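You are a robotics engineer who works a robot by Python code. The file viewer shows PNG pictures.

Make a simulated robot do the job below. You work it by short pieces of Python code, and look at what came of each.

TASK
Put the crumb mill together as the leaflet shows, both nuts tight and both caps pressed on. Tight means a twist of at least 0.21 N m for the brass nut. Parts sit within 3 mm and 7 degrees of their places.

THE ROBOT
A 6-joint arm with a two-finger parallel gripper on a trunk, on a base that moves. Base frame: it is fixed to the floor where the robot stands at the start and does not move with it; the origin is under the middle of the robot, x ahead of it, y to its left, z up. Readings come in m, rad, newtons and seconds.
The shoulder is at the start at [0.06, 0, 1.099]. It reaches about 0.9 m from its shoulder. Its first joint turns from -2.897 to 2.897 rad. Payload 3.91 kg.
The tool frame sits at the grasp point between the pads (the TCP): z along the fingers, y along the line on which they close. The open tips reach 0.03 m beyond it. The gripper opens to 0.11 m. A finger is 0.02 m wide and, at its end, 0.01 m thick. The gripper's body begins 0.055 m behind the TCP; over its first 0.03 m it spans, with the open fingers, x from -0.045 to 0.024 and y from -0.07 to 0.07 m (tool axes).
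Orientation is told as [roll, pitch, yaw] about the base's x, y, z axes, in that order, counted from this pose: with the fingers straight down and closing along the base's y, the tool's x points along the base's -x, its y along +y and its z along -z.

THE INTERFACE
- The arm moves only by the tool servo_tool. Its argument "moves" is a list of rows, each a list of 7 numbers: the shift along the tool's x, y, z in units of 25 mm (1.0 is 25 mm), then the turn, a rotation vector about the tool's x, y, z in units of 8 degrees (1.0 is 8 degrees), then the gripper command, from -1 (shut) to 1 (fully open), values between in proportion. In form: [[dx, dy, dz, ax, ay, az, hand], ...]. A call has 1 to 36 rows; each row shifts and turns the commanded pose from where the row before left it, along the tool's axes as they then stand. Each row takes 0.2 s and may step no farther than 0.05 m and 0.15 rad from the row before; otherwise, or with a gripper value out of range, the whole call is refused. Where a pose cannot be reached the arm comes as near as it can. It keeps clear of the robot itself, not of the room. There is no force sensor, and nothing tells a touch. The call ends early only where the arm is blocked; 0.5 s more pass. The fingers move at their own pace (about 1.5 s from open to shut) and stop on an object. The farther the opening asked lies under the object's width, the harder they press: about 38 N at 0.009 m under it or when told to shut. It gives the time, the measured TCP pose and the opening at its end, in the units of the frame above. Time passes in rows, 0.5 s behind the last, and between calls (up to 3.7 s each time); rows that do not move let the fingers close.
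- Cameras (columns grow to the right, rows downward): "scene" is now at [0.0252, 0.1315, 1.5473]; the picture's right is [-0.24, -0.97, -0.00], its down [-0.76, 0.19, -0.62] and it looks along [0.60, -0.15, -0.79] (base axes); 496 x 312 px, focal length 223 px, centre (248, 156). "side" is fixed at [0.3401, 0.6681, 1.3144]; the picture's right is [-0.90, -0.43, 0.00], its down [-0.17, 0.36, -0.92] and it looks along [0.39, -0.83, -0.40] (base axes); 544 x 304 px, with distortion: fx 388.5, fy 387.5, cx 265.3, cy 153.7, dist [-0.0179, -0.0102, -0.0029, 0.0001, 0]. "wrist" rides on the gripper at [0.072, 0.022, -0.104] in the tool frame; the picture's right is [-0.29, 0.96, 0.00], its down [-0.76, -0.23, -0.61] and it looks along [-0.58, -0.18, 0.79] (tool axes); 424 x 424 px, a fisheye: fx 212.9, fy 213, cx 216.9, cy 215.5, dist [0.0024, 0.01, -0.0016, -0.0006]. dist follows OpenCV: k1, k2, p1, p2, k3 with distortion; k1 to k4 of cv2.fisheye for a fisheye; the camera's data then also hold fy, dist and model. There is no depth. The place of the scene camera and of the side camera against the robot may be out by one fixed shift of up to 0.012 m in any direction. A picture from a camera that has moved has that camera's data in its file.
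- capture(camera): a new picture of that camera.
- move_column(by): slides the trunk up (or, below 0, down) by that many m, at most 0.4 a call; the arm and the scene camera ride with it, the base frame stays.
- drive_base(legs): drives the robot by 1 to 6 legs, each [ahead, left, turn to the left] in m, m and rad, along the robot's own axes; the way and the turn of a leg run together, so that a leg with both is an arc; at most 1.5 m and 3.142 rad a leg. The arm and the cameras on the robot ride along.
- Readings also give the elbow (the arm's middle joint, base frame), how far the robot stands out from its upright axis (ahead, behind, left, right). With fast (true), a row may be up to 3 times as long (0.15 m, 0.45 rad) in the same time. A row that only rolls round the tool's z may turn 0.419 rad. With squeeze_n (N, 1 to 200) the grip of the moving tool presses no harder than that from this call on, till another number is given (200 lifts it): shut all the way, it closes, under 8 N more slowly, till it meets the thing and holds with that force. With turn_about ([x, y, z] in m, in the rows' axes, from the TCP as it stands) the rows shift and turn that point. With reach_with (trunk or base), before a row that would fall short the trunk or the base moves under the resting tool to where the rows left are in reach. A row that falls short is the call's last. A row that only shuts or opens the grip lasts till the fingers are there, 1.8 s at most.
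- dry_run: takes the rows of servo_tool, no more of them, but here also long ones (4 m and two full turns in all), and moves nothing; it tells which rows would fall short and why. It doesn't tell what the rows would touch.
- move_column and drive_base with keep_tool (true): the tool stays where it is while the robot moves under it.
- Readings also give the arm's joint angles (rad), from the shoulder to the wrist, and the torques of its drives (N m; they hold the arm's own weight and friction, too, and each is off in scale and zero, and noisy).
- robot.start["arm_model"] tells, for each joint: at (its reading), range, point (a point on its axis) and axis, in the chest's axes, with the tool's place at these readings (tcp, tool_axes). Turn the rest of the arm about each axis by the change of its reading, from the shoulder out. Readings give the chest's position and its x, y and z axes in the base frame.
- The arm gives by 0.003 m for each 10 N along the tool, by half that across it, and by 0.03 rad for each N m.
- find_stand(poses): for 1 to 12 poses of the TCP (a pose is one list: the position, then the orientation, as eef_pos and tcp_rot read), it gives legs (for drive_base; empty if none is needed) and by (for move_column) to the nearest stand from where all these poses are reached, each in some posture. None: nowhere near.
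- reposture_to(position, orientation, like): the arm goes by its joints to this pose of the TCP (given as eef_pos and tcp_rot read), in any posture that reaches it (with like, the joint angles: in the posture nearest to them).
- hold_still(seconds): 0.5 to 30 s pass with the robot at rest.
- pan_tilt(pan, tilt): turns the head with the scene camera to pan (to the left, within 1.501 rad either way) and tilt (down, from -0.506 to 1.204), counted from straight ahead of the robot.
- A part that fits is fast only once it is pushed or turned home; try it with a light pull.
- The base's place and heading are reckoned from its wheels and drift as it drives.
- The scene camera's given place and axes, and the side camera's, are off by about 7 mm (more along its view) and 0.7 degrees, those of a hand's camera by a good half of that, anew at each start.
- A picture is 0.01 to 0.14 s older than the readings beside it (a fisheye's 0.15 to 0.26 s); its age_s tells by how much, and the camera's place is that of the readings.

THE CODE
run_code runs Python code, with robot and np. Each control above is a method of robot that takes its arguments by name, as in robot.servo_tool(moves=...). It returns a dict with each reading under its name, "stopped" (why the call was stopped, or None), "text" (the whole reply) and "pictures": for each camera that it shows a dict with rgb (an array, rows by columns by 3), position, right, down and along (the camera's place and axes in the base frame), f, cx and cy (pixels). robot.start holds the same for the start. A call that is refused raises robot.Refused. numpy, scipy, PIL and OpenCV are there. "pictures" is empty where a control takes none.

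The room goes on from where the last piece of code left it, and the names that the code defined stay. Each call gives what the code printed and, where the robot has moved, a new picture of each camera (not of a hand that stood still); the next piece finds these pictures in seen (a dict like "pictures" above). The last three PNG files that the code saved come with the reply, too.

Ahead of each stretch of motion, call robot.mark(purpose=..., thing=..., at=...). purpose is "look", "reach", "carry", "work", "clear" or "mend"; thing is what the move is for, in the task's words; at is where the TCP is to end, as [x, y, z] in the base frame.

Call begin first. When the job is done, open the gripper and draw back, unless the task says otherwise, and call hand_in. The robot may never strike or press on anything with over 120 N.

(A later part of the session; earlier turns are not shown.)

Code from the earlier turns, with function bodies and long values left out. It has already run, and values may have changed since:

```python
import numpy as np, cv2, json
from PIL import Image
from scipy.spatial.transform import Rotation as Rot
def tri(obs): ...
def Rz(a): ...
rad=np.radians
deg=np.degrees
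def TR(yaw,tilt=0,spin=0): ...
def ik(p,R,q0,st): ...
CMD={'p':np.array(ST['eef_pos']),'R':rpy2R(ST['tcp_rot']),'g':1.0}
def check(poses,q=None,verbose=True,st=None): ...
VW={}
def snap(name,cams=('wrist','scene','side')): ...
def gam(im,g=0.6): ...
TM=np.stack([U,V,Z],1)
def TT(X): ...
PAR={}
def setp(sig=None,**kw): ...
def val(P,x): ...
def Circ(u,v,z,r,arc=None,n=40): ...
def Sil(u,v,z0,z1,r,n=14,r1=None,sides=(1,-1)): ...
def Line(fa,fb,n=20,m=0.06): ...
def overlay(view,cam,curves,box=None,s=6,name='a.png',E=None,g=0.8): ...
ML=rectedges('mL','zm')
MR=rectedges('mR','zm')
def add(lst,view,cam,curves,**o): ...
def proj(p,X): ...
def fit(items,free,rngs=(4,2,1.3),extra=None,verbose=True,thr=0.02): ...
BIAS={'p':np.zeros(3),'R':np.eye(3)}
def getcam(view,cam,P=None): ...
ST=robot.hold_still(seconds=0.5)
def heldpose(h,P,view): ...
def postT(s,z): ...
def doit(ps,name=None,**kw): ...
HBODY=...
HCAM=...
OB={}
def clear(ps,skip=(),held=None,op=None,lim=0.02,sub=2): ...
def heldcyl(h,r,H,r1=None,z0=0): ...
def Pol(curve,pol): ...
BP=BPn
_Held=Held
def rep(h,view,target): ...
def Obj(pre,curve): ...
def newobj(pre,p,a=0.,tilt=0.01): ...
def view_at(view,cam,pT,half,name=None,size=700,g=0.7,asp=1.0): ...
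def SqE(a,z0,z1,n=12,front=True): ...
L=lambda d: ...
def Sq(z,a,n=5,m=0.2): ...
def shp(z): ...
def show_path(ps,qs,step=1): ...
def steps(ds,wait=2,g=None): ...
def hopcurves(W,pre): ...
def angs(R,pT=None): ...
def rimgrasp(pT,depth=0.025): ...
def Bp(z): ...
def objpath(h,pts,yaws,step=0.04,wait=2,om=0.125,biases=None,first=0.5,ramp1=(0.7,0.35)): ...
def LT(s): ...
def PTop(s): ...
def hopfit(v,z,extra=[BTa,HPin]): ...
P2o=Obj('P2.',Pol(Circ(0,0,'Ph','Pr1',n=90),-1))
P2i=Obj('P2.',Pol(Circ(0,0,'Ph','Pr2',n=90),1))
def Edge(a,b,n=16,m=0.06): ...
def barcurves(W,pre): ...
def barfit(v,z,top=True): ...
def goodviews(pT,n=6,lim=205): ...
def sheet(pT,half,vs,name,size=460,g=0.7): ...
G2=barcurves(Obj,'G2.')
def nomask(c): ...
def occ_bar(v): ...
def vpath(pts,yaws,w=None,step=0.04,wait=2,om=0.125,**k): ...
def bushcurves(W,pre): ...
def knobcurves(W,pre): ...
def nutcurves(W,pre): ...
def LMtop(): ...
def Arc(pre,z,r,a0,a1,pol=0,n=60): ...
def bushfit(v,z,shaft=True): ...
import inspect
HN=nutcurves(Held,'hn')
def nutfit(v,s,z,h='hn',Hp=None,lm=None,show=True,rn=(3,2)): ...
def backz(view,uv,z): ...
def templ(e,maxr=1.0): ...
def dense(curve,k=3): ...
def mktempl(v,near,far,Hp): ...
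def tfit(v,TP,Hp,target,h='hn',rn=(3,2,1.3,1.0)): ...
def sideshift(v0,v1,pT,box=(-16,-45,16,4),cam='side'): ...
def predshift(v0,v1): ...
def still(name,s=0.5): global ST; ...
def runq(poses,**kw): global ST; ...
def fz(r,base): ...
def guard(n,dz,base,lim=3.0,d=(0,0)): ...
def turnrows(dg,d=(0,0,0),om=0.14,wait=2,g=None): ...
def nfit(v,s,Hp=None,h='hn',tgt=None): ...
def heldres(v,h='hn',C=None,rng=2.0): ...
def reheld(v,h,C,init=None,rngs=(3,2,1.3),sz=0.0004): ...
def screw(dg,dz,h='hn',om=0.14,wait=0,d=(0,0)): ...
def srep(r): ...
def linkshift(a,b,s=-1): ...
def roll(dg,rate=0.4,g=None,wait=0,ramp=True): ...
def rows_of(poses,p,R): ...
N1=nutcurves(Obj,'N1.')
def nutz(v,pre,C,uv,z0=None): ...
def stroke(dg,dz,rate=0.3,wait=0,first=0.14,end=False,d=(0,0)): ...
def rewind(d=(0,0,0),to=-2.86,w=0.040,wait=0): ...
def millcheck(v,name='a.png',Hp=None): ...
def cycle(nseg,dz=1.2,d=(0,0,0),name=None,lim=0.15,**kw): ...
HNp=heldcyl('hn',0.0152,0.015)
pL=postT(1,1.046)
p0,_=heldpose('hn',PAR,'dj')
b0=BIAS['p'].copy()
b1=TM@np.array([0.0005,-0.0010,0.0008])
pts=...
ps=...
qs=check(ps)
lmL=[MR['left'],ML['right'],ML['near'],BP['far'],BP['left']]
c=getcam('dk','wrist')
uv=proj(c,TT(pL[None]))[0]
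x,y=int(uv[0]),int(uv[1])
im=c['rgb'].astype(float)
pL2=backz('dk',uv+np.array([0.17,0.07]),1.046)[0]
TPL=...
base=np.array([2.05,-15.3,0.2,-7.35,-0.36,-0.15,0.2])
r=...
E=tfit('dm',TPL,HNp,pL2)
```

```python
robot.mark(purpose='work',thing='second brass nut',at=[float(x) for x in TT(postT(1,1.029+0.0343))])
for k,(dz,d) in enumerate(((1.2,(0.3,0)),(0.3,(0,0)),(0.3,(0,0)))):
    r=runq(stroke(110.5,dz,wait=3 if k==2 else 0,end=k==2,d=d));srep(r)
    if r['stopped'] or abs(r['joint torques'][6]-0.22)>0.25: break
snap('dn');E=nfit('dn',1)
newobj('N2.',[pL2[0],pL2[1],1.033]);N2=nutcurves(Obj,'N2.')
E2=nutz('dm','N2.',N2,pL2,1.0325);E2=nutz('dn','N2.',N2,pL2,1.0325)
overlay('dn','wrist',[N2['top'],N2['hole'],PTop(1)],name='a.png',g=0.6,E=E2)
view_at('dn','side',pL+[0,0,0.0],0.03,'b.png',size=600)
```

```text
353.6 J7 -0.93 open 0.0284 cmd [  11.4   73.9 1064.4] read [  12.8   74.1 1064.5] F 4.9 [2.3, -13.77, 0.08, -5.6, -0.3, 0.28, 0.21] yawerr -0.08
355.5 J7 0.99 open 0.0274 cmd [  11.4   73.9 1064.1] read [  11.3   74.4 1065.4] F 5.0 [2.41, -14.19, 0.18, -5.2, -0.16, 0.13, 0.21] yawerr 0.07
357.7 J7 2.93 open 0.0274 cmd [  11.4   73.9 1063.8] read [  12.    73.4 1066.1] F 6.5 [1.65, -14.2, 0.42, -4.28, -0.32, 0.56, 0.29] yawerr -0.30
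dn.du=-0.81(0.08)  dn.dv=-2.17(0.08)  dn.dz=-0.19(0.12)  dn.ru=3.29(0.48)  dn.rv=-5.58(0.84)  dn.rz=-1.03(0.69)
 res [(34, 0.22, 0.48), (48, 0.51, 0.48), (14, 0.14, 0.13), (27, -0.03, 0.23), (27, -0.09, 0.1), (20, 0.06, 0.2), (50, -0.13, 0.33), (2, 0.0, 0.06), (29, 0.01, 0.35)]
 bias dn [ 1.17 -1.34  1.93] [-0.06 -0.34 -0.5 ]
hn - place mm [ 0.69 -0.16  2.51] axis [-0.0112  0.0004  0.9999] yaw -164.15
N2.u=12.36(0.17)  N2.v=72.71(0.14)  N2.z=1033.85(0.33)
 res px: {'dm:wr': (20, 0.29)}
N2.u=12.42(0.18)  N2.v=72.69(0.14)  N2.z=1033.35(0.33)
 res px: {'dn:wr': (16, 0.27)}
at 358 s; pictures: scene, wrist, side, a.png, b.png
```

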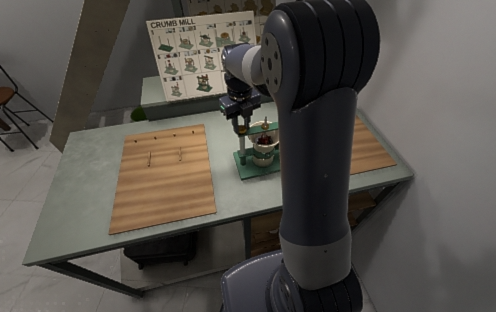

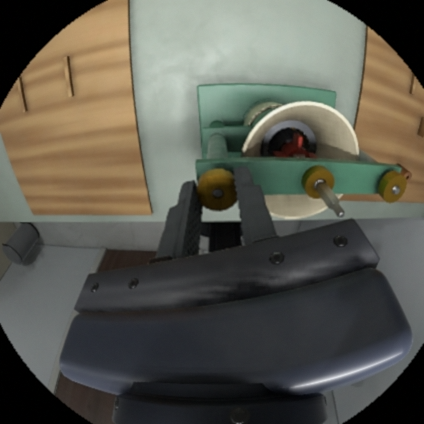

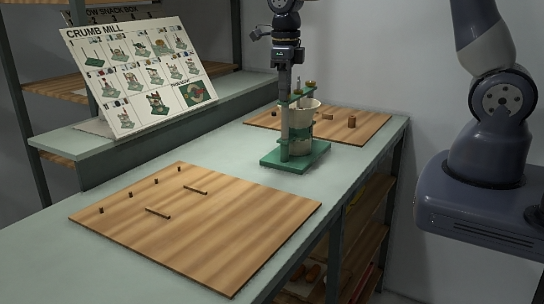

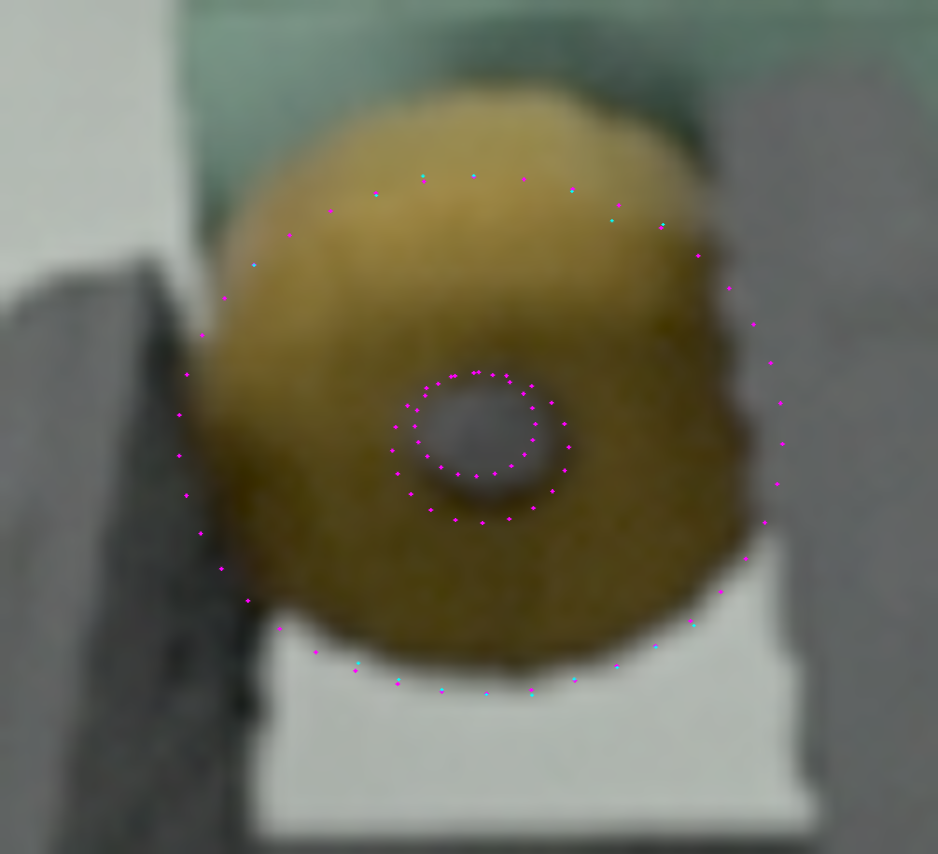

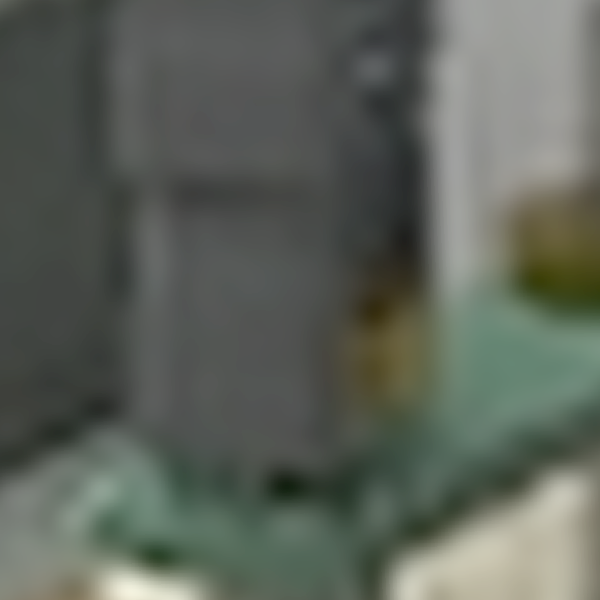

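```python
def cycle(nseg,dz=1.15,d=(0,0,0),lim=0.15,w=0.039,**kw):
    r=runq(rewind(d,to=-2.92,w=w));srep(r)
    r=runq([(CMD['p'],CMD['R'],-1)],**kw);srep(r)
    for k in range(nseg):
        r=runq(stroke(335/nseg,dz/nseg,rate=0.34,wait=0,end=k==nseg-1));srep(r)
        if r['stopped'] or abs(r['joint torques'][6]-0.23)>lim: return True
    return False
hit=cycle(2,d=(0,0,0.8))
if not hit: hit=cycle(2)
if not hit: hit=cycle(3)
print(hit);still('do');E=nfit('do',1)
E2=nutz('do','N2.',N2,pL2,1.030)
overlay('do','wrist',[N2['top'],N2['hole'],PTop(1)],name='a.png',g=0.6,E=E2)
view_at('do','side',pL+[0,0,0.0],0.03,'b.png',size=600)
```

```text
362.2 J7 -2.93 open 0.0396 cmd [  11.4   73.9 1064.6] read [  11.1   72.4 1066.4] F 1.5 [2.18, -15.28, 0.51, -6.48, -0.3, -0.18, 0.27] yawerr 0.33
363.1 J7 -2.92 open 0.0293 cmd [  11.4   73.9 1064.6] read [  11.3   72.5 1066.3] F 1.3 [2.07, -15.41, 0.23, -6.49, -0.41, 0.03, 0.16] yawerr -0.19
365.5 J7 0.00 open 0.0293 cmd [  11.4   73.9 1064. ] read [  11.7   72.7 1064.8] F 6.4 [2.37, -14.28, 0.13, -4.28, -0.26, 0.51, 0.23] yawerr -0.16
368.0 J7 2.92 open 0.0291 cmd [  11.4   73.9 1063.5] read [  11.7   72.4 1064.4] F 4.5 [1.98, -14.04, 0.25, -5.61, -0.35, 0.12, 0.26] yawerr -0.31
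372.6 J7 -2.93 open 0.0391 cmd [  11.4   73.9 1063.5] read [  13.7   74.1 1064.2] F 1.4 [1.99, -14.69, 0.05, -7.0, -0.36, -0.16, 0.28] yawerr 0.26
373.6 J7 -2.93 open 0.0285 cmd [  11.4   73.9 1063.5] read [  11.5   72.9 1063.5] F 2.3 [1.29, -13.91, 0.11, -7.02, 0.02, -0.57, 0.18] yawerr 0.15
376.0 J7 0.00 open 0.0282 cmd [  11.4   73.9 1062.9] read [  12.2   73.8 1065.1] F 4.6 [2.55, -13.92, 0.21, -5.62, -0.39, 0.1, 0.15] yawerr -0.11
378.6 J7 2.92 open 0.0277 cmd [  11.4   73.9 1062.3] read [  11.4   73.2 1062.7] F 3.9 [0.92, -13.93, 0.13, -6.05, 0.2, -0.11, 0.21] yawerr -0.20
382.9 J7 -2.92 open 0.0395 cmd [  11.4   73.9 1062.3] read [  11.4   73.5 1062.2] F 0.4 [1.51, -15.42, 0.2, -7.02, -0.42, -0.16, 0.22] yawerr 0.14
383.9 J7 -2.92 open 0.0296 cmd [  11.4   73.9 1062.3] read [  10.7   73.2 1062.6] F 0.6 [0.89, -15.12, 0.14, -7.12, 0.14, -0.13, 0.24] yawerr -0.32
385.7 J7 -0.97 open 0.0295 cmd [  11.4   73.9 1061.9] read [  12.2   73.6 1062.4] F 2.3 [2.15, -15.09, 0.3, -6.11, -0.42, 0.15, 0.15] yawerr 0.14
387.5 J7 0.98 open 0.0293 cmd [  11.4   73.9 1061.5] read [  12.3   72.5 1062.5] F 2.2 [0.49, -15.22, 0.33, -6.12, 0.12, 0.36, 0.26] yawerr -0.15
389.3 J7 2.93 open 0.0293 cmd [  11.4   73.9 1061.2] read [  11.9   72.6 1062.1] F 1.0 [1.89, -15.3, -0.07, -6.72, -0.3, 0.0, 0.21] yawerr -0.15
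False
t 389.8 open 0.0293 stopped None q [-0.07, 0.555, 0.0, 1.414, -0.003, 1.169, 2.925] tau [2.07, -15.65, 0.12, -6.59, -0.45, 0.04, 0.15]
 read T [0.0119 0.0726 1.0621]
do.du=0.27(0.08)  do.dv=-1.11(0.08)  do.dz=-0.06(0.11)  do.ru=2.54(0.47)  do.rv=-5.26(0.82)  do.rz=-1.65(0.68)
 res [(32, 0.22, 0.44), (39, 0.3, 0.42), (16, 0.18, 0.21), (25, -0.05, 0.25), (27, -0.09, 0.11), (21, 0.03, 0.19), (49, -0.11, 0.36), (2, 0.03, 0.13), (28, -0.02, 0.29)]
 bias do [ 0.55 -1.45  0.83] [-0.1  -0.07 -0.12]
hn - place mm [-0.1  -0.3  -1.24] axis [-0.0064  0.0011  1.    ] yaw -163.91
N2.u=12.47(0.18)  N2.v=72.65(0.15)  N2.z=1029.88(0.32)
 res px: {'do:wr': (19, 0.35)}
at 390 s; pictures: scene, wrist, side, a.png, b.png
```

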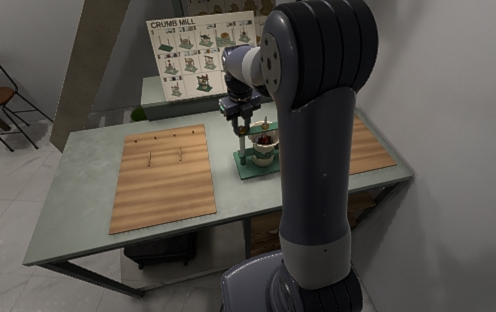

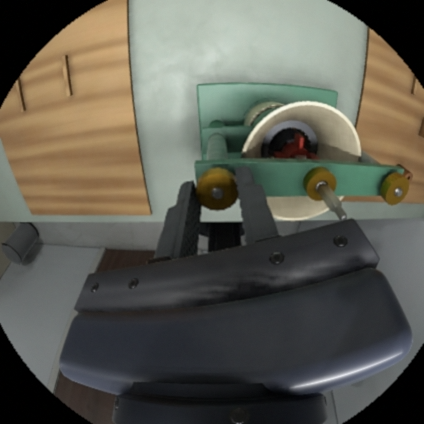

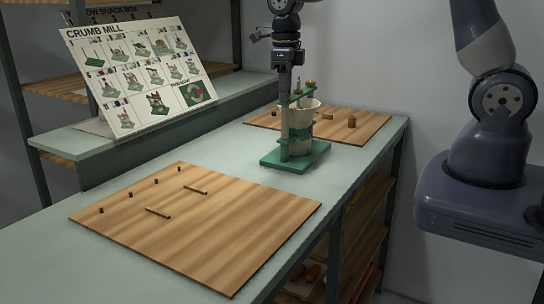

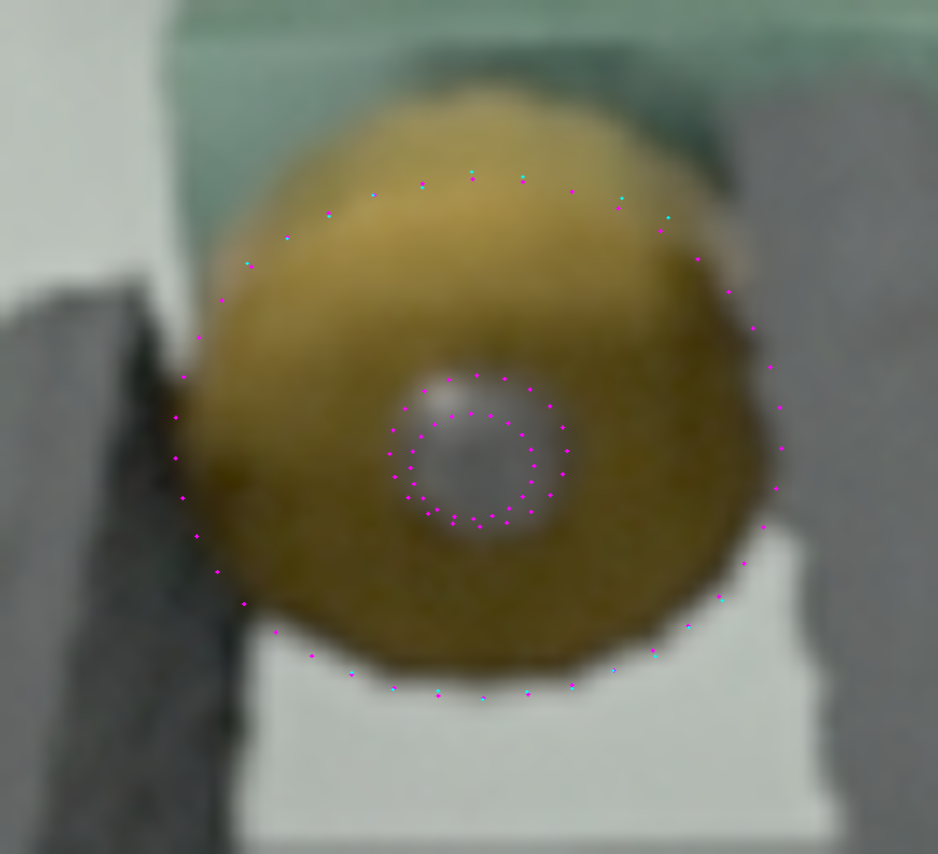

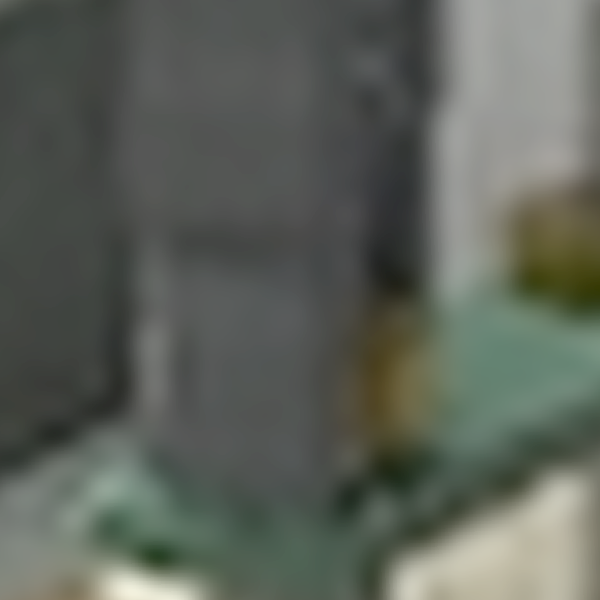

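```python
r=runq(rewind((0,-0.2,0),to=-2.92,w=0.039));srep(r)
r=runq([(CMD['p'],CMD['R'],-1)],squeeze_n=200);srep(r)
r=runq(stroke(100,0.5,rate=0.3));srep(r)
while r['joint torques'][6]-0.22<0.33 and r['joint angles'][6]<2.7 and not r['stopped']:
    t=r['joint torques'][6]-0.22;a=35 if t<0.12 else 22 if t<0.24 else 14
    a=min(a,deg(2.93-r['joint angles'][6]));r=runq(roll(a,rate=0.22,ramp=False));srep(r)
snap('dp')
d=np.abs(VW['dp']['side']['rgb'].astype(int)-VW['da']['side']['rgb'])[70:185,245:345]
Image.fromarray(cv2.resize(np.clip(d*4,0,255).astype(np.uint8),None,fx=7,fy=7,interpolation=cv2.INTER_NEAREST)).save('c.png')
```

```text
394.0 J7 -2.92 open 0.0393 cmd [  11.4   73.7 1061.2] read [  11.2   71.9 1060.5] F 1.3 [2.21, -14.76, 0.17, -6.97, -0.36, -0.26, 0.27] yawerr 0.08
394.8 J7 -2.92 open 0.0278 cmd [  11.4   73.7 1061.2] read [  10.9   72.3 1060.9] F 1.1 [1.44, -15.22, 0.11, -6.75, -0.2, -0.31, 0.31] yawerr -0.04
396.6 J7 -1.18 open 0.028 cmd [  11.4   73.7 1060.7] read [  11.2   72.5 1060.5] F 0.6 [2.26, -15.08, 0.23, -7.15, -0.62, 0.17, 0.32] yawerr 0.32
397.7 J7 -0.56 open 0.028 cmd [  11.4   73.7 1060.7] read [  11.1   72.3 1060.5] F -0.1 [0.63, -15.19, -0.01, -7.47, 0.0, -0.09, 0.35] yawerr 0.09
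398.5 J7 -0.18 open 0.028 cmd [  11.4   73.7 1060.7] read [  11.2   72.5 1060.4] F 0.4 [0.31, -15.19, 0.19, -7.21, 0.18, -0.07, 0.43] yawerr 0.37
399.2 J7 0.20 open 0.028 cmd [  11.4   73.7 1060.7] read [  11.2   72.4 1060.4] F 0.9 [2.58, -15.6, -0.01, -6.6, -0.16, 0.03, 0.43] yawerr 0.48
399.9 J7 0.58 open 0.028 cmd [  11.4   73.7 1060.7] read [  11.2   72.3 1060.3] F 1.7 [3.32, -15.2, 0.23, -6.41, -0.25, 0.15, 0.5] yawerr 0.48
400.6 J7 0.82 open 0.028 cmd [  11.4   73.7 1060.7] read [  11.3   72.2 1060.3] F 1.4 [3.21, -15.13, 0.26, -6.63, -0.35, 0.22, 0.5] yawerr 0.45
401.3 J7 1.06 open 0.028 cmd [  11.4   73.7 1060.7] read [  11.3   72.2 1060.2] F 1.0 [1.42, -15.04, 0.24, -6.93, 0.29, 0.02, 0.49] yawerr 0.70
402.0 J7 1.31 open 0.028 cmd [  11.4   73.7 1060.7] read [  11.3   72.2 1060.2] F 1.4 [2.48, -15.95, -0.06, -6.01, -0.28, -0.08, 0.54] yawerr 0.66
402.7 J7 1.56 open 0.0289 cmd [  11.4   73.7 1060.7] read [  11.1   72.1 1060.3] F 1.2 [1.76, -15.53, 0.05, -6.43, -0.08, 0.16, 0.55] yawerr 0.68
at 403 s; pictures: scene, wrist, side, c.png
```

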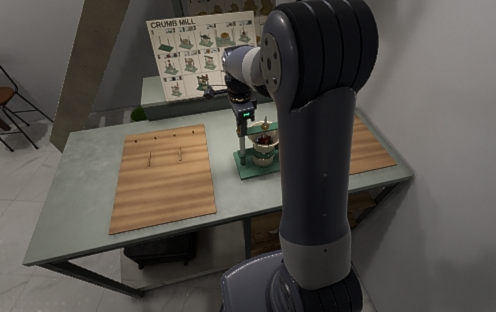

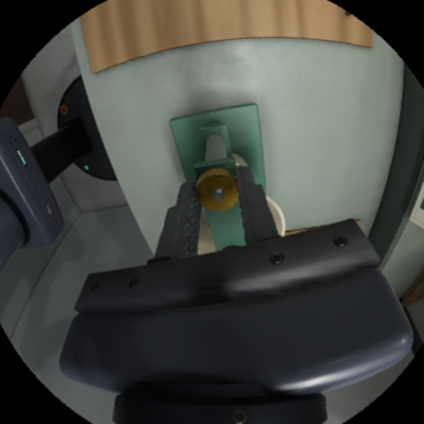

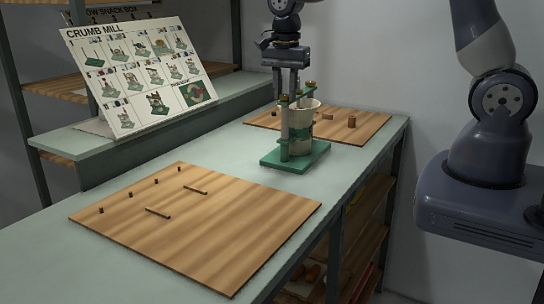

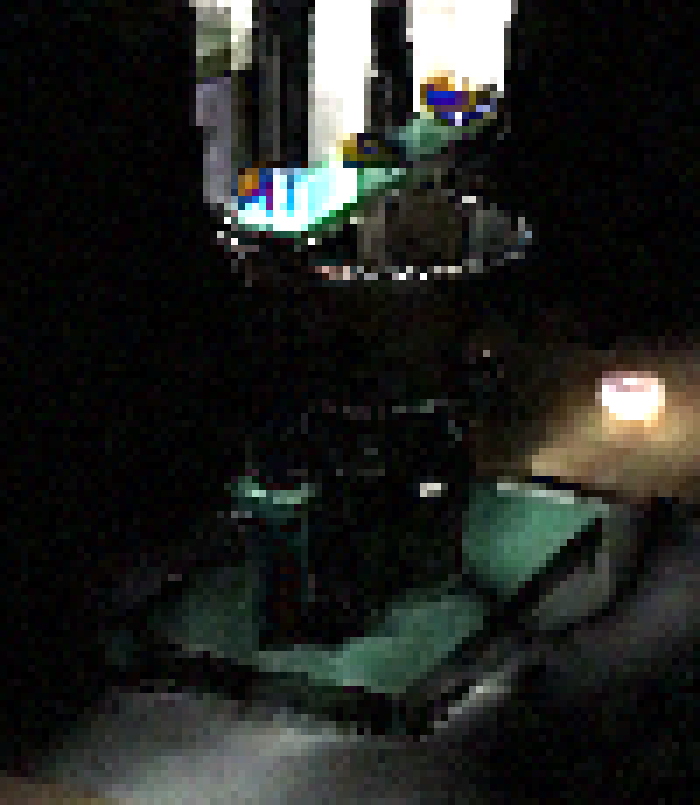

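```python
pc=np.array([0.205,-0.392,0.87]);print(goodviews(pc,12))
sheet(pc,0.075,['al','am','bs','bt','by','bz'],'a.png',size=460)
sheet(np.array([0.161,-0.410,0.865]),0.03,['al','am','bs','bt','by','bz'],'b.png',size=460)
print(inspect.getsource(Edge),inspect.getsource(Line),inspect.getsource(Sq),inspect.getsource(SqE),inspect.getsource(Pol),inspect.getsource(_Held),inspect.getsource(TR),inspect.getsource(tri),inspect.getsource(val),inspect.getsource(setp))
print({k:round(v,5) for k,v in PAR.items() if k.startswith(('X.','C.','CR'))})
```

```text
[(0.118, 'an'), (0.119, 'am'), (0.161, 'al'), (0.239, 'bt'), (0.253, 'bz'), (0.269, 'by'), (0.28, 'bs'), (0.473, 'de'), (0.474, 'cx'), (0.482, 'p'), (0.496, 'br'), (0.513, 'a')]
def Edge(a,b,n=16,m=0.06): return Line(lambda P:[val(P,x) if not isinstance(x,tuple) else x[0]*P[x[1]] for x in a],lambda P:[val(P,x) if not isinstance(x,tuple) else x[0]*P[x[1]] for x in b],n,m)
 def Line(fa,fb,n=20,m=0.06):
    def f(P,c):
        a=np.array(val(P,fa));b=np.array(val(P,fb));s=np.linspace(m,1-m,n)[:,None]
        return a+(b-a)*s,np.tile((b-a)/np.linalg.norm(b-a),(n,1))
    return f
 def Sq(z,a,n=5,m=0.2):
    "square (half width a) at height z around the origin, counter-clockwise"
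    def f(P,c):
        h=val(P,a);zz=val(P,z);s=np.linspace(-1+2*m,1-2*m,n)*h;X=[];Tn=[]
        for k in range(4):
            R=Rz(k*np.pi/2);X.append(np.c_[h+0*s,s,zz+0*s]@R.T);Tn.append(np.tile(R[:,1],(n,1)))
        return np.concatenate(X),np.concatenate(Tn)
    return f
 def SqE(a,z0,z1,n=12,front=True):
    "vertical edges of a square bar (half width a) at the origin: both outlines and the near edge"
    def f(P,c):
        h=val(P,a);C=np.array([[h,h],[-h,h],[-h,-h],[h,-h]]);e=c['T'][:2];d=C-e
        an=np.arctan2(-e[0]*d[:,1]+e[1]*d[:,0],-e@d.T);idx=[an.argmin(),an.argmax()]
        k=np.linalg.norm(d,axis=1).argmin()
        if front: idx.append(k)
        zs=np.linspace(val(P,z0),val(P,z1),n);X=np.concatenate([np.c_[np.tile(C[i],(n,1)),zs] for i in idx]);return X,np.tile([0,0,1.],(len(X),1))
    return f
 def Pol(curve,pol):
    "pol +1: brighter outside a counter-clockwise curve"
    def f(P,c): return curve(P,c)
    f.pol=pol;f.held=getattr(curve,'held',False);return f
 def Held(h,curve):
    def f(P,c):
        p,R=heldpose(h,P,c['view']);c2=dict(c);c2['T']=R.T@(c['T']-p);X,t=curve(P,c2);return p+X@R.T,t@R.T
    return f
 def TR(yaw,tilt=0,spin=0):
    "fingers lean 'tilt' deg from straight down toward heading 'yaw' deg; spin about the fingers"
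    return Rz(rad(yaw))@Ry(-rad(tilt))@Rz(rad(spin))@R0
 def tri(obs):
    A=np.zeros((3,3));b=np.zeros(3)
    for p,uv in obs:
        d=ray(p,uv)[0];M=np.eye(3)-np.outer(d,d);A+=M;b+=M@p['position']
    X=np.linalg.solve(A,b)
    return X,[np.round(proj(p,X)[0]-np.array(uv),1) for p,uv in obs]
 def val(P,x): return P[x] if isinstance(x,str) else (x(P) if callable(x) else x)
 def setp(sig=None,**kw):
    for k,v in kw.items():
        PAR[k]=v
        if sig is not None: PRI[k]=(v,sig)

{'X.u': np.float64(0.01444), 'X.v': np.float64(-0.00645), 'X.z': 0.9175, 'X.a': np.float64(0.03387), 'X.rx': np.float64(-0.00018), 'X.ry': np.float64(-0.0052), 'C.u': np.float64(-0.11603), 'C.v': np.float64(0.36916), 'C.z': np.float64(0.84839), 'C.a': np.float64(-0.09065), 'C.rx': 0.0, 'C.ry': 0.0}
at 403 s; pictures: a.png, b.png
```

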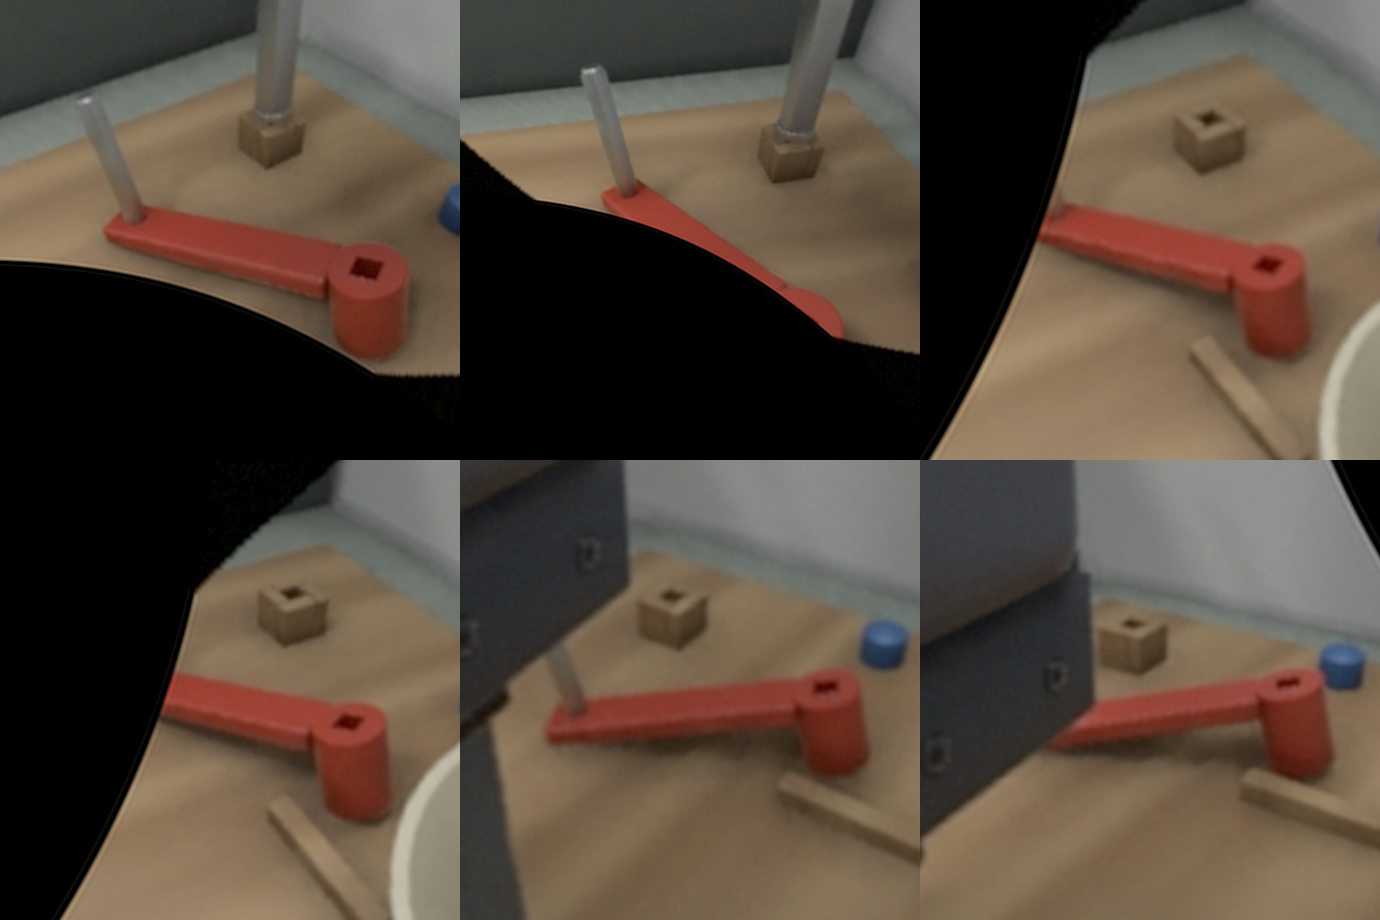

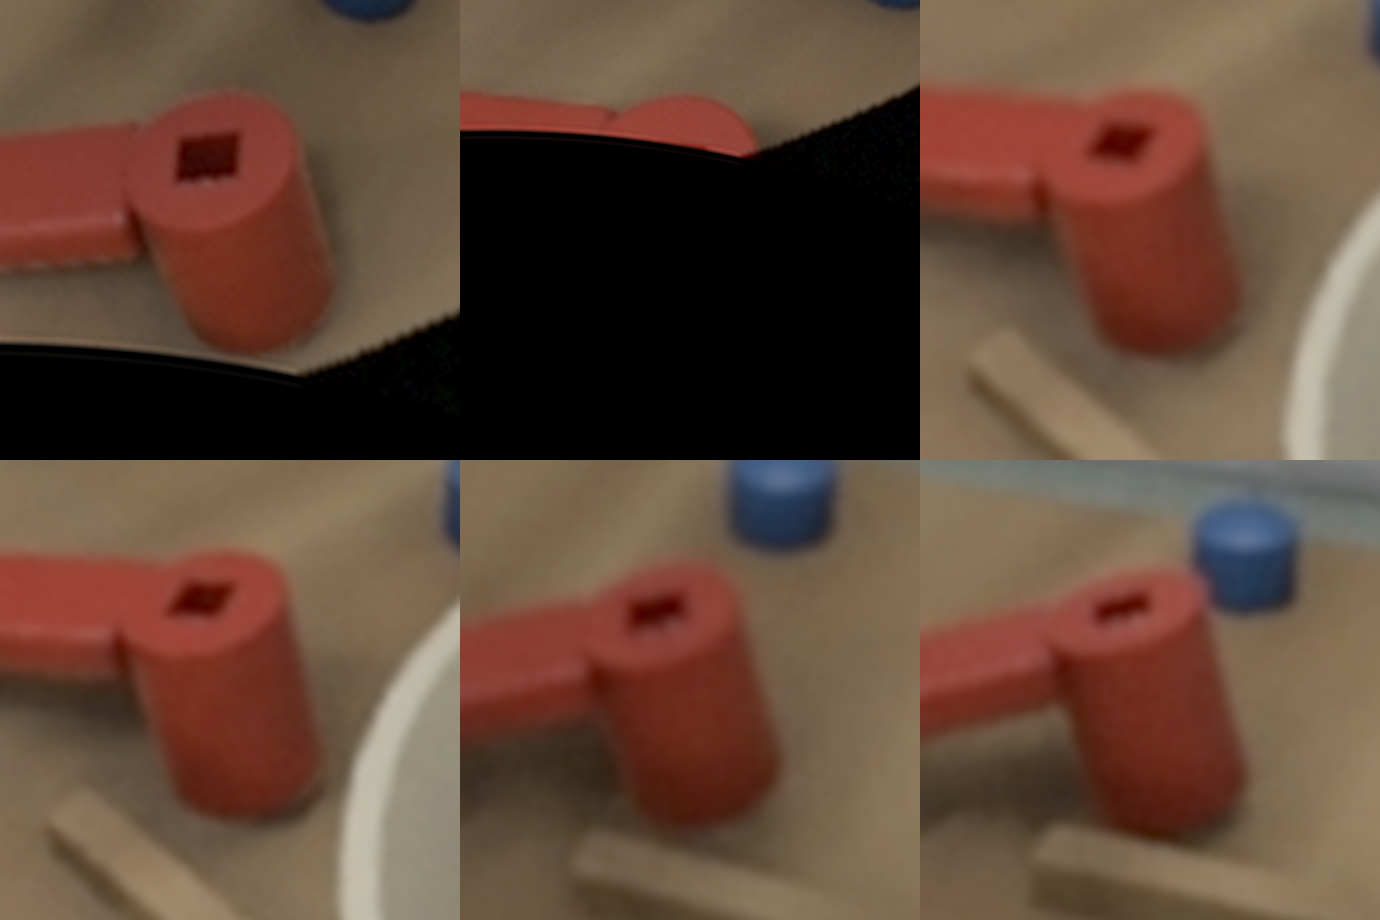

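```python
setp(0.003,c_r=0.0105,c_h=0.026,c_s=0.004,c_w=0.009,c_b=0.020,c_e=0.098,c_p=0.090,c_q=0.0035,c_z=0.074)
def crankcurves(W,pre):
    return dict(top=W(pre,Circ(0,0,'c_h','c_r',(60,300),n=56)),bot=W(pre,Circ(0,0,0,'c_r','near')),sil=W(pre,Sil(0,0,0.002,0.017,'c_r',8)),
      sq=W(pre,Sq('c_h','c_s',n=5)),
      ap=W(pre,Edge((0.016,'c_w','c_h'),(0.085,'c_w','c_h'),20)),am=W(pre,Edge((0.016,(-1,'c_w'),'c_h'),(0.085,(-1,'c_w'),'c_h'),20)),
      bp=W(pre,Edge((0.016,'c_w','c_b'),(0.092,'c_w','c_b'),20)),bm=W(pre,Edge((0.016,(-1,'c_w'),'c_b'),(0.092,(-1,'c_w'),'c_b'),20)),
      end=W(pre,Edge(('c_e','c_w','c_h'),('c_e',(-1,'c_w'),'c_h'),8,0.15)),
      pin=W(pre,Sil('c_p',0,0.034,0.068,'c_q',12)),ptop=W(pre,Circ('c_p',0,'c_z','c_q','far',n=12)))
ks=newobj('CR.',[0.161-0.026*0.193,-0.410-0.026*0.082,0.8484+0.0022],rad(23),tilt=0.05);setp(0.05,**{'CR.rx':-0.082,'CR.ry':0.193})
CR=crankcurves(Obj,'CR.')
ims=[]
for v in('al','bt','by'):
    o=overlay(v,'wrist',L(CR),name=None);ims.append(cv2.resize(o,(int(o.shape[1]*520/o.shape[0]),520)))
Image.fromarray(np.concatenate(ims,1)).save('a.png')
```

```text
at 403 s; pictures: none, as the robot has not moved
```

```python
print([i.shape for i in ims])
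def montage(ims,name,W=1400,H=1100):
    n=len(ims);cols=1 if n==1 else 2;rows=(n+cols-1)//cols;cw,ch=W//cols,H//rows;out=np.zeros((ch*rows,cw*cols,3),np.uint8)
    for i,o in enumerate(ims):
        s=min(cw/o.shape[1],ch/o.shape[0]);o=cv2.resize(o,(int(o.shape[1]*s),int(o.shape[0]*s)),interpolation=cv2.INTER_AREA);out[i//cols*ch:i//cols*ch+o.shape[0],i%cols*cw:i%cols*cw+o.shape[1]]=o
    Image.fromarray(out).save(name)
montage([overlay(v,'wrist',L(CR),name=None) for v in('al','bt','by','am')],'a.png')
```

```text
[(520, 1233, 3), (520, 478, 3), (520, 444, 3)]
at 403 s; pictures: a.png
```

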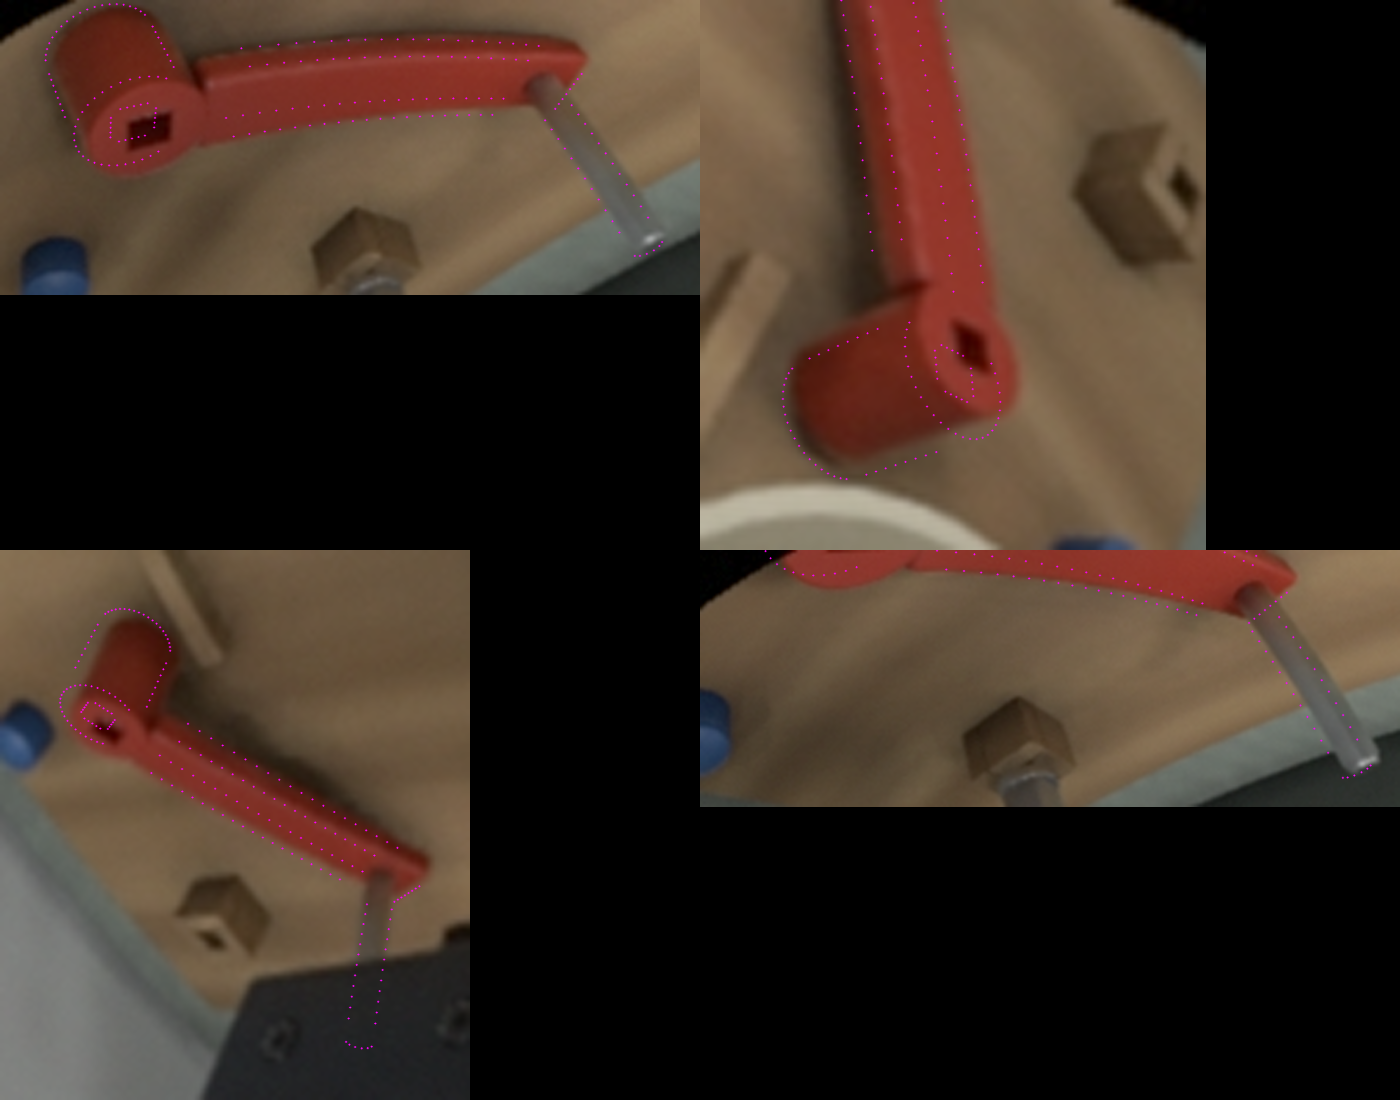

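```python
PAR['CR.u']+=0.0032;PAR['CR.v']+=0.001
setp(0.003,c_p=0.086,c_e=0.095,c_w=0.009,c_w2=0.008,c_z=0.072)
def crankcurves(W,pre):
    return dict(top=W(pre,Circ(0,0,'c_h','c_r',(60,300),n=56)),bot=W(pre,Circ(0,0,0,'c_r','near')),sil=W(pre,Sil(0,0,0.002,0.017,'c_r',8)),
      sq=W(pre,Sq('c_h','c_s',n=5)),
      ap=W(pre,Edge((0.016,'c_w','c_h'),(0.080,'c_w2','c_h'),20)),am=W(pre,Edge((0.016,(-1,'c_w'),'c_h'),(0.080,(-1,'c_w2'),'c_h'),20)),
      bp=W(pre,Edge((0.016,'c_w','c_b'),(0.080,'c_w2','c_b'),20)),bm=W(pre,Edge((0.016,(-1,'c_w'),'c_b'),(0.080,(-1,'c_w2'),'c_b'),20)),
      end=W(pre,Edge(('c_e','c_w2','c_h'),('c_e',(-1,'c_w2'),'c_h'),8,0.15)),
      pin=W(pre,Sil('c_p',0,0.034,0.066,'c_q',12)),ptop=W(pre,Circ('c_p',0,'c_z','c_q','far',n=12)))
CR=crankcurves(Obj,'CR.')
it=[]
for v in('al','bs','bt','by','bz'): add(it,v,'wrist',[CR[k] for k in('top','bot','sil','sq','am','bp','ap')],thr=0.012)
for v in('al','by'): add(it,v,'wrist',[CR['pin'],CR['end']],thr=0.008)
add(it,'am','wrist',[CR['pin'],CR['ptop'],CR['am'],CR['end']],thr=0.008);add(it,'al','wrist',[CR['ptop']],thr=0.008)
cp_=['c_r','c_h','c_s','c_w','c_w2','c_b','c_e','c_p','c_q','c_z']
E=fit(it,ks+cp_,rngs=(3,2.5,2,1.3))
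montage([overlay(v,'wrist',L(CR),name=None,E=E) for v in('al','bt','by','am')],'a.png')
def objpose(pre): 
    P=PAR;return np.array([P[pre+'u'],P[pre+'v'],P[pre+'z']]),Rot.from_rotvec([P[pre+'rx'],P[pre+'ry'],0]).as_matrix()@Rz(P[pre+'a'])
pC,RC=objpose('CR.');print(pC,RC.round(3),deg(PAR['CR.a']),deg(np.arccos(RC[2,2])))
```

```text
CR.u=158.59(0.09)  CR.v=-412.31(0.13)  CR.z=847.89(0.18)  CR.a=434.34(2.01)  CR.rx=-95.69(3.25)  CR.ry=230.94(1.95)  c_r=10.60(0.05)  c_h=30.11(0.14)  c_s=4.02(0.07)  c_w=8.71(0.10)  c_w2=8.64(0.10)  c_b=24.28(0.16)  c_e=95.82(0.20)  c_p=82.40(0.16)  c_q=2.78(0.06)  c_z=79.19(0.20)
 res px: {'al:wr': (143, 0.44), 'bs:wr': (142, 0.67), 'bt:wr': (132, 0.75), 'by:wr': (152, 0.48), 'bz:wr': (113, 0.97), 'am:wr': (50, 0.5)}
[ 0.1586 -0.4123  0.8479] [[ 0.878 -0.42   0.229]
 [ 0.409  0.908  0.095]
 [-0.247  0.01   0.969]] 24.885669953053124 14.322631937689572
at 403 s; pictures: a.png
```

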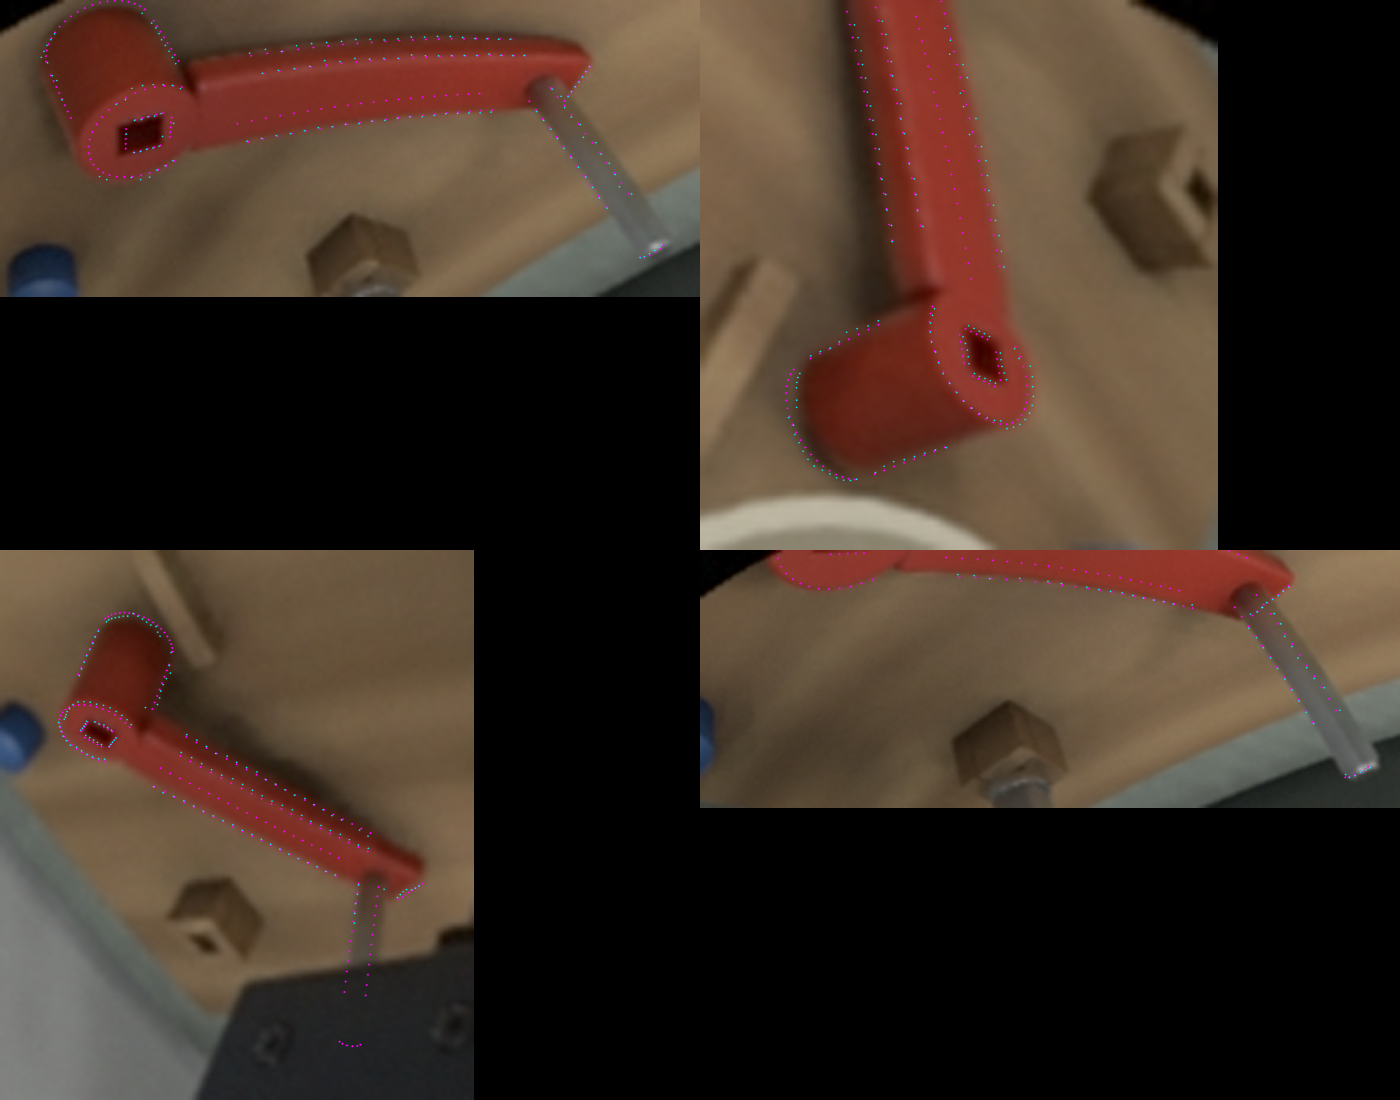

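```python
def oncontact(P):
    R=Rot.from_rotvec([P['CR.rx'],P['CR.ry'],0]).as_matrix()@Rz(P['CR.a']);z=P['CR.z']
    return [(z+R[2]@np.array([P['c_r']-0.0003,0,0])-P['zm'])/0.0002,(z+R[2]@np.array([P['c_e']-0.0005,0,P['c_b']])-P['zm'])/0.0004,R[2,1]/0.003,(P['c_w']-P['c_w2'])/0.0001]
setp(0.003,c_h=0.027,c_b=0.021,c_p=0.085,c_z=0.076,c_q=0.0033);PAR['CR.z']=0.8508;PAR['CR.u']+=0.0006
it=[]
for v in('al','bs','bt','by','bz'): add(it,v,'wrist',[CR[k] for k in('top','sil','sq','am','bp')],thr=0.012)
for v in('al','by'): add(it,v,'wrist',[CR['pin'],CR['end']],thr=0.008)
add(it,'am','wrist',[CR['pin'],CR['ptop'],CR['am'],CR['end']],thr=0.008);add(it,'al','wrist',[CR['ptop'],CR['bot']],thr=0.008)
E=fit(it,ks+cp_,rngs=(2.5,2,1.3),extra=oncontact)
montage([overlay(v,'wrist',L(CR),name=None,E=E) for v in('al','bt','by','am')],'a.png')
pC,RC=objpose('CR.');print(pC,deg(PAR['CR.a']),deg(np.arccos(RC[2,2])))
def crankgrasp(phi,t,zg=0.0115,s=0.003):
    "tool pose in the crank's frame"
    Rg=TR(phi,t,180);return np.array([0,0,zg])+Rg[:,2]*(s-0.030),Rg
pS=shp(1.0395);RS=Rz(rad(-88.6))
for phi,t in((-15,48),(-18,47),(-20,45),(-22,42)):
    pg,Rg=crankgrasp(phi,t)
    for nm,(po,Ro),q0 in(('pick',(pC,RC),[0.7,1.1,0,0.9,0.3,0.7,2.5]),('place',(pS,RS),[-0.1,0.6,0,1.4,0.7,1.5,-2.3])):
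        p,R=po+Ro@pg,Ro@Rg;q,e=ik(TT(p),TM@R,np.array(q0),ST);w=p-0.205*R[:,2]
        print(phi,t,nm,p.round(3),'err %.4f'%e,q.round(2),'wrist',w.round(3),'%.3f'%np.linalg.norm(w-[-0.4534,0.0428,1.099]))
print(robot.start['arm_model']['range'][6],HCAM.min(0),HCAM.max(0),HBODY.min(0),HBODY.max(0))
```

```text
CR.u=159.30(0.09)  CR.v=-411.91(0.10)  CR.z=850.94(0.17)  CR.a=437.35(1.72)  CR.rx=-104.01(2.07)  CR.ry=222.42(1.90)  c_r=10.70(0.05)  c_h=27.58(0.16)  c_s=4.01(0.06)  c_w=8.17(0.11)  c_w2=8.18(0.11)  c_b=20.95(0.21)  c_e=94.52(0.22)  c_p=83.59(0.15)  c_q=3.99(0.04)  c_z=75.28(0.20)
 res px: {'al:wr': (129, 0.36), 'bs:wr': (103, 0.55), 'bt:wr': (98, 0.59), 'by:wr': (117, 0.47), 'bz:wr': (83, 0.93), 'am:wr': (57, 0.23)}
[ 0.1593 -0.4119  0.8509] 25.058587736222805 14.06842441539834
-15 48 pick [ 0.147 -0.412  0.884] err 0.0000 [0.76 1.44 0.   0.41 0.56 0.95 1.92] wrist [ 0.031 -0.423  1.053] 0.673
-15 48 place [0.019 0.013 1.069] err 0.0000 [-0.23  0.77  0.    1.25 -0.73  1.58 -0.93] wrist [0.054 0.161 1.206] 0.532
-18 47 pick [ 0.147 -0.411  0.885] err 0.0000 [0.75 1.42 0.   0.46 0.53 0.89 1.98] wrist [ 0.033 -0.413  1.055] 0.668
-18 47 place [0.019 0.012 1.069] err 0.0000 [-0.22  0.78  0.    1.22 -0.69  1.61 -0.92] wrist [0.062 0.156 1.209] 0.539
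-20 45 pick [ 0.148 -0.41   0.885] err 0.0000 [0.74 1.41 0.   0.46 0.46 0.88 2.05] wrist [ 0.039 -0.406  1.059] 0.667
-20 45 place [0.02  0.012 1.07 ] err 0.0000 [-0.2   0.78  0.    1.2  -0.66  1.61 -0.91] wrist [0.066 0.149 1.215] 0.543
-22 42 pick [ 0.149 -0.409  0.886] err 0.0000 [0.72 1.41 0.   0.44 0.38 0.9  2.16] wrist [ 0.049 -0.399  1.064] 0.670
-22 42 place [0.02  0.01  1.071] err 0.0000 [-0.18  0.77  0.    1.19 -0.61  1.6  -0.91] wrist [0.068 0.139 1.223] 0.545
[-3.00197, 3.00197] [ 0.04    0.0042 -0.155 ] [ 0.1037  0.0449 -0.0938] [-0.048 -0.07  -0.25 ] [ 0.046  0.07  -0.055]
at 403 s; pictures: a.png
```

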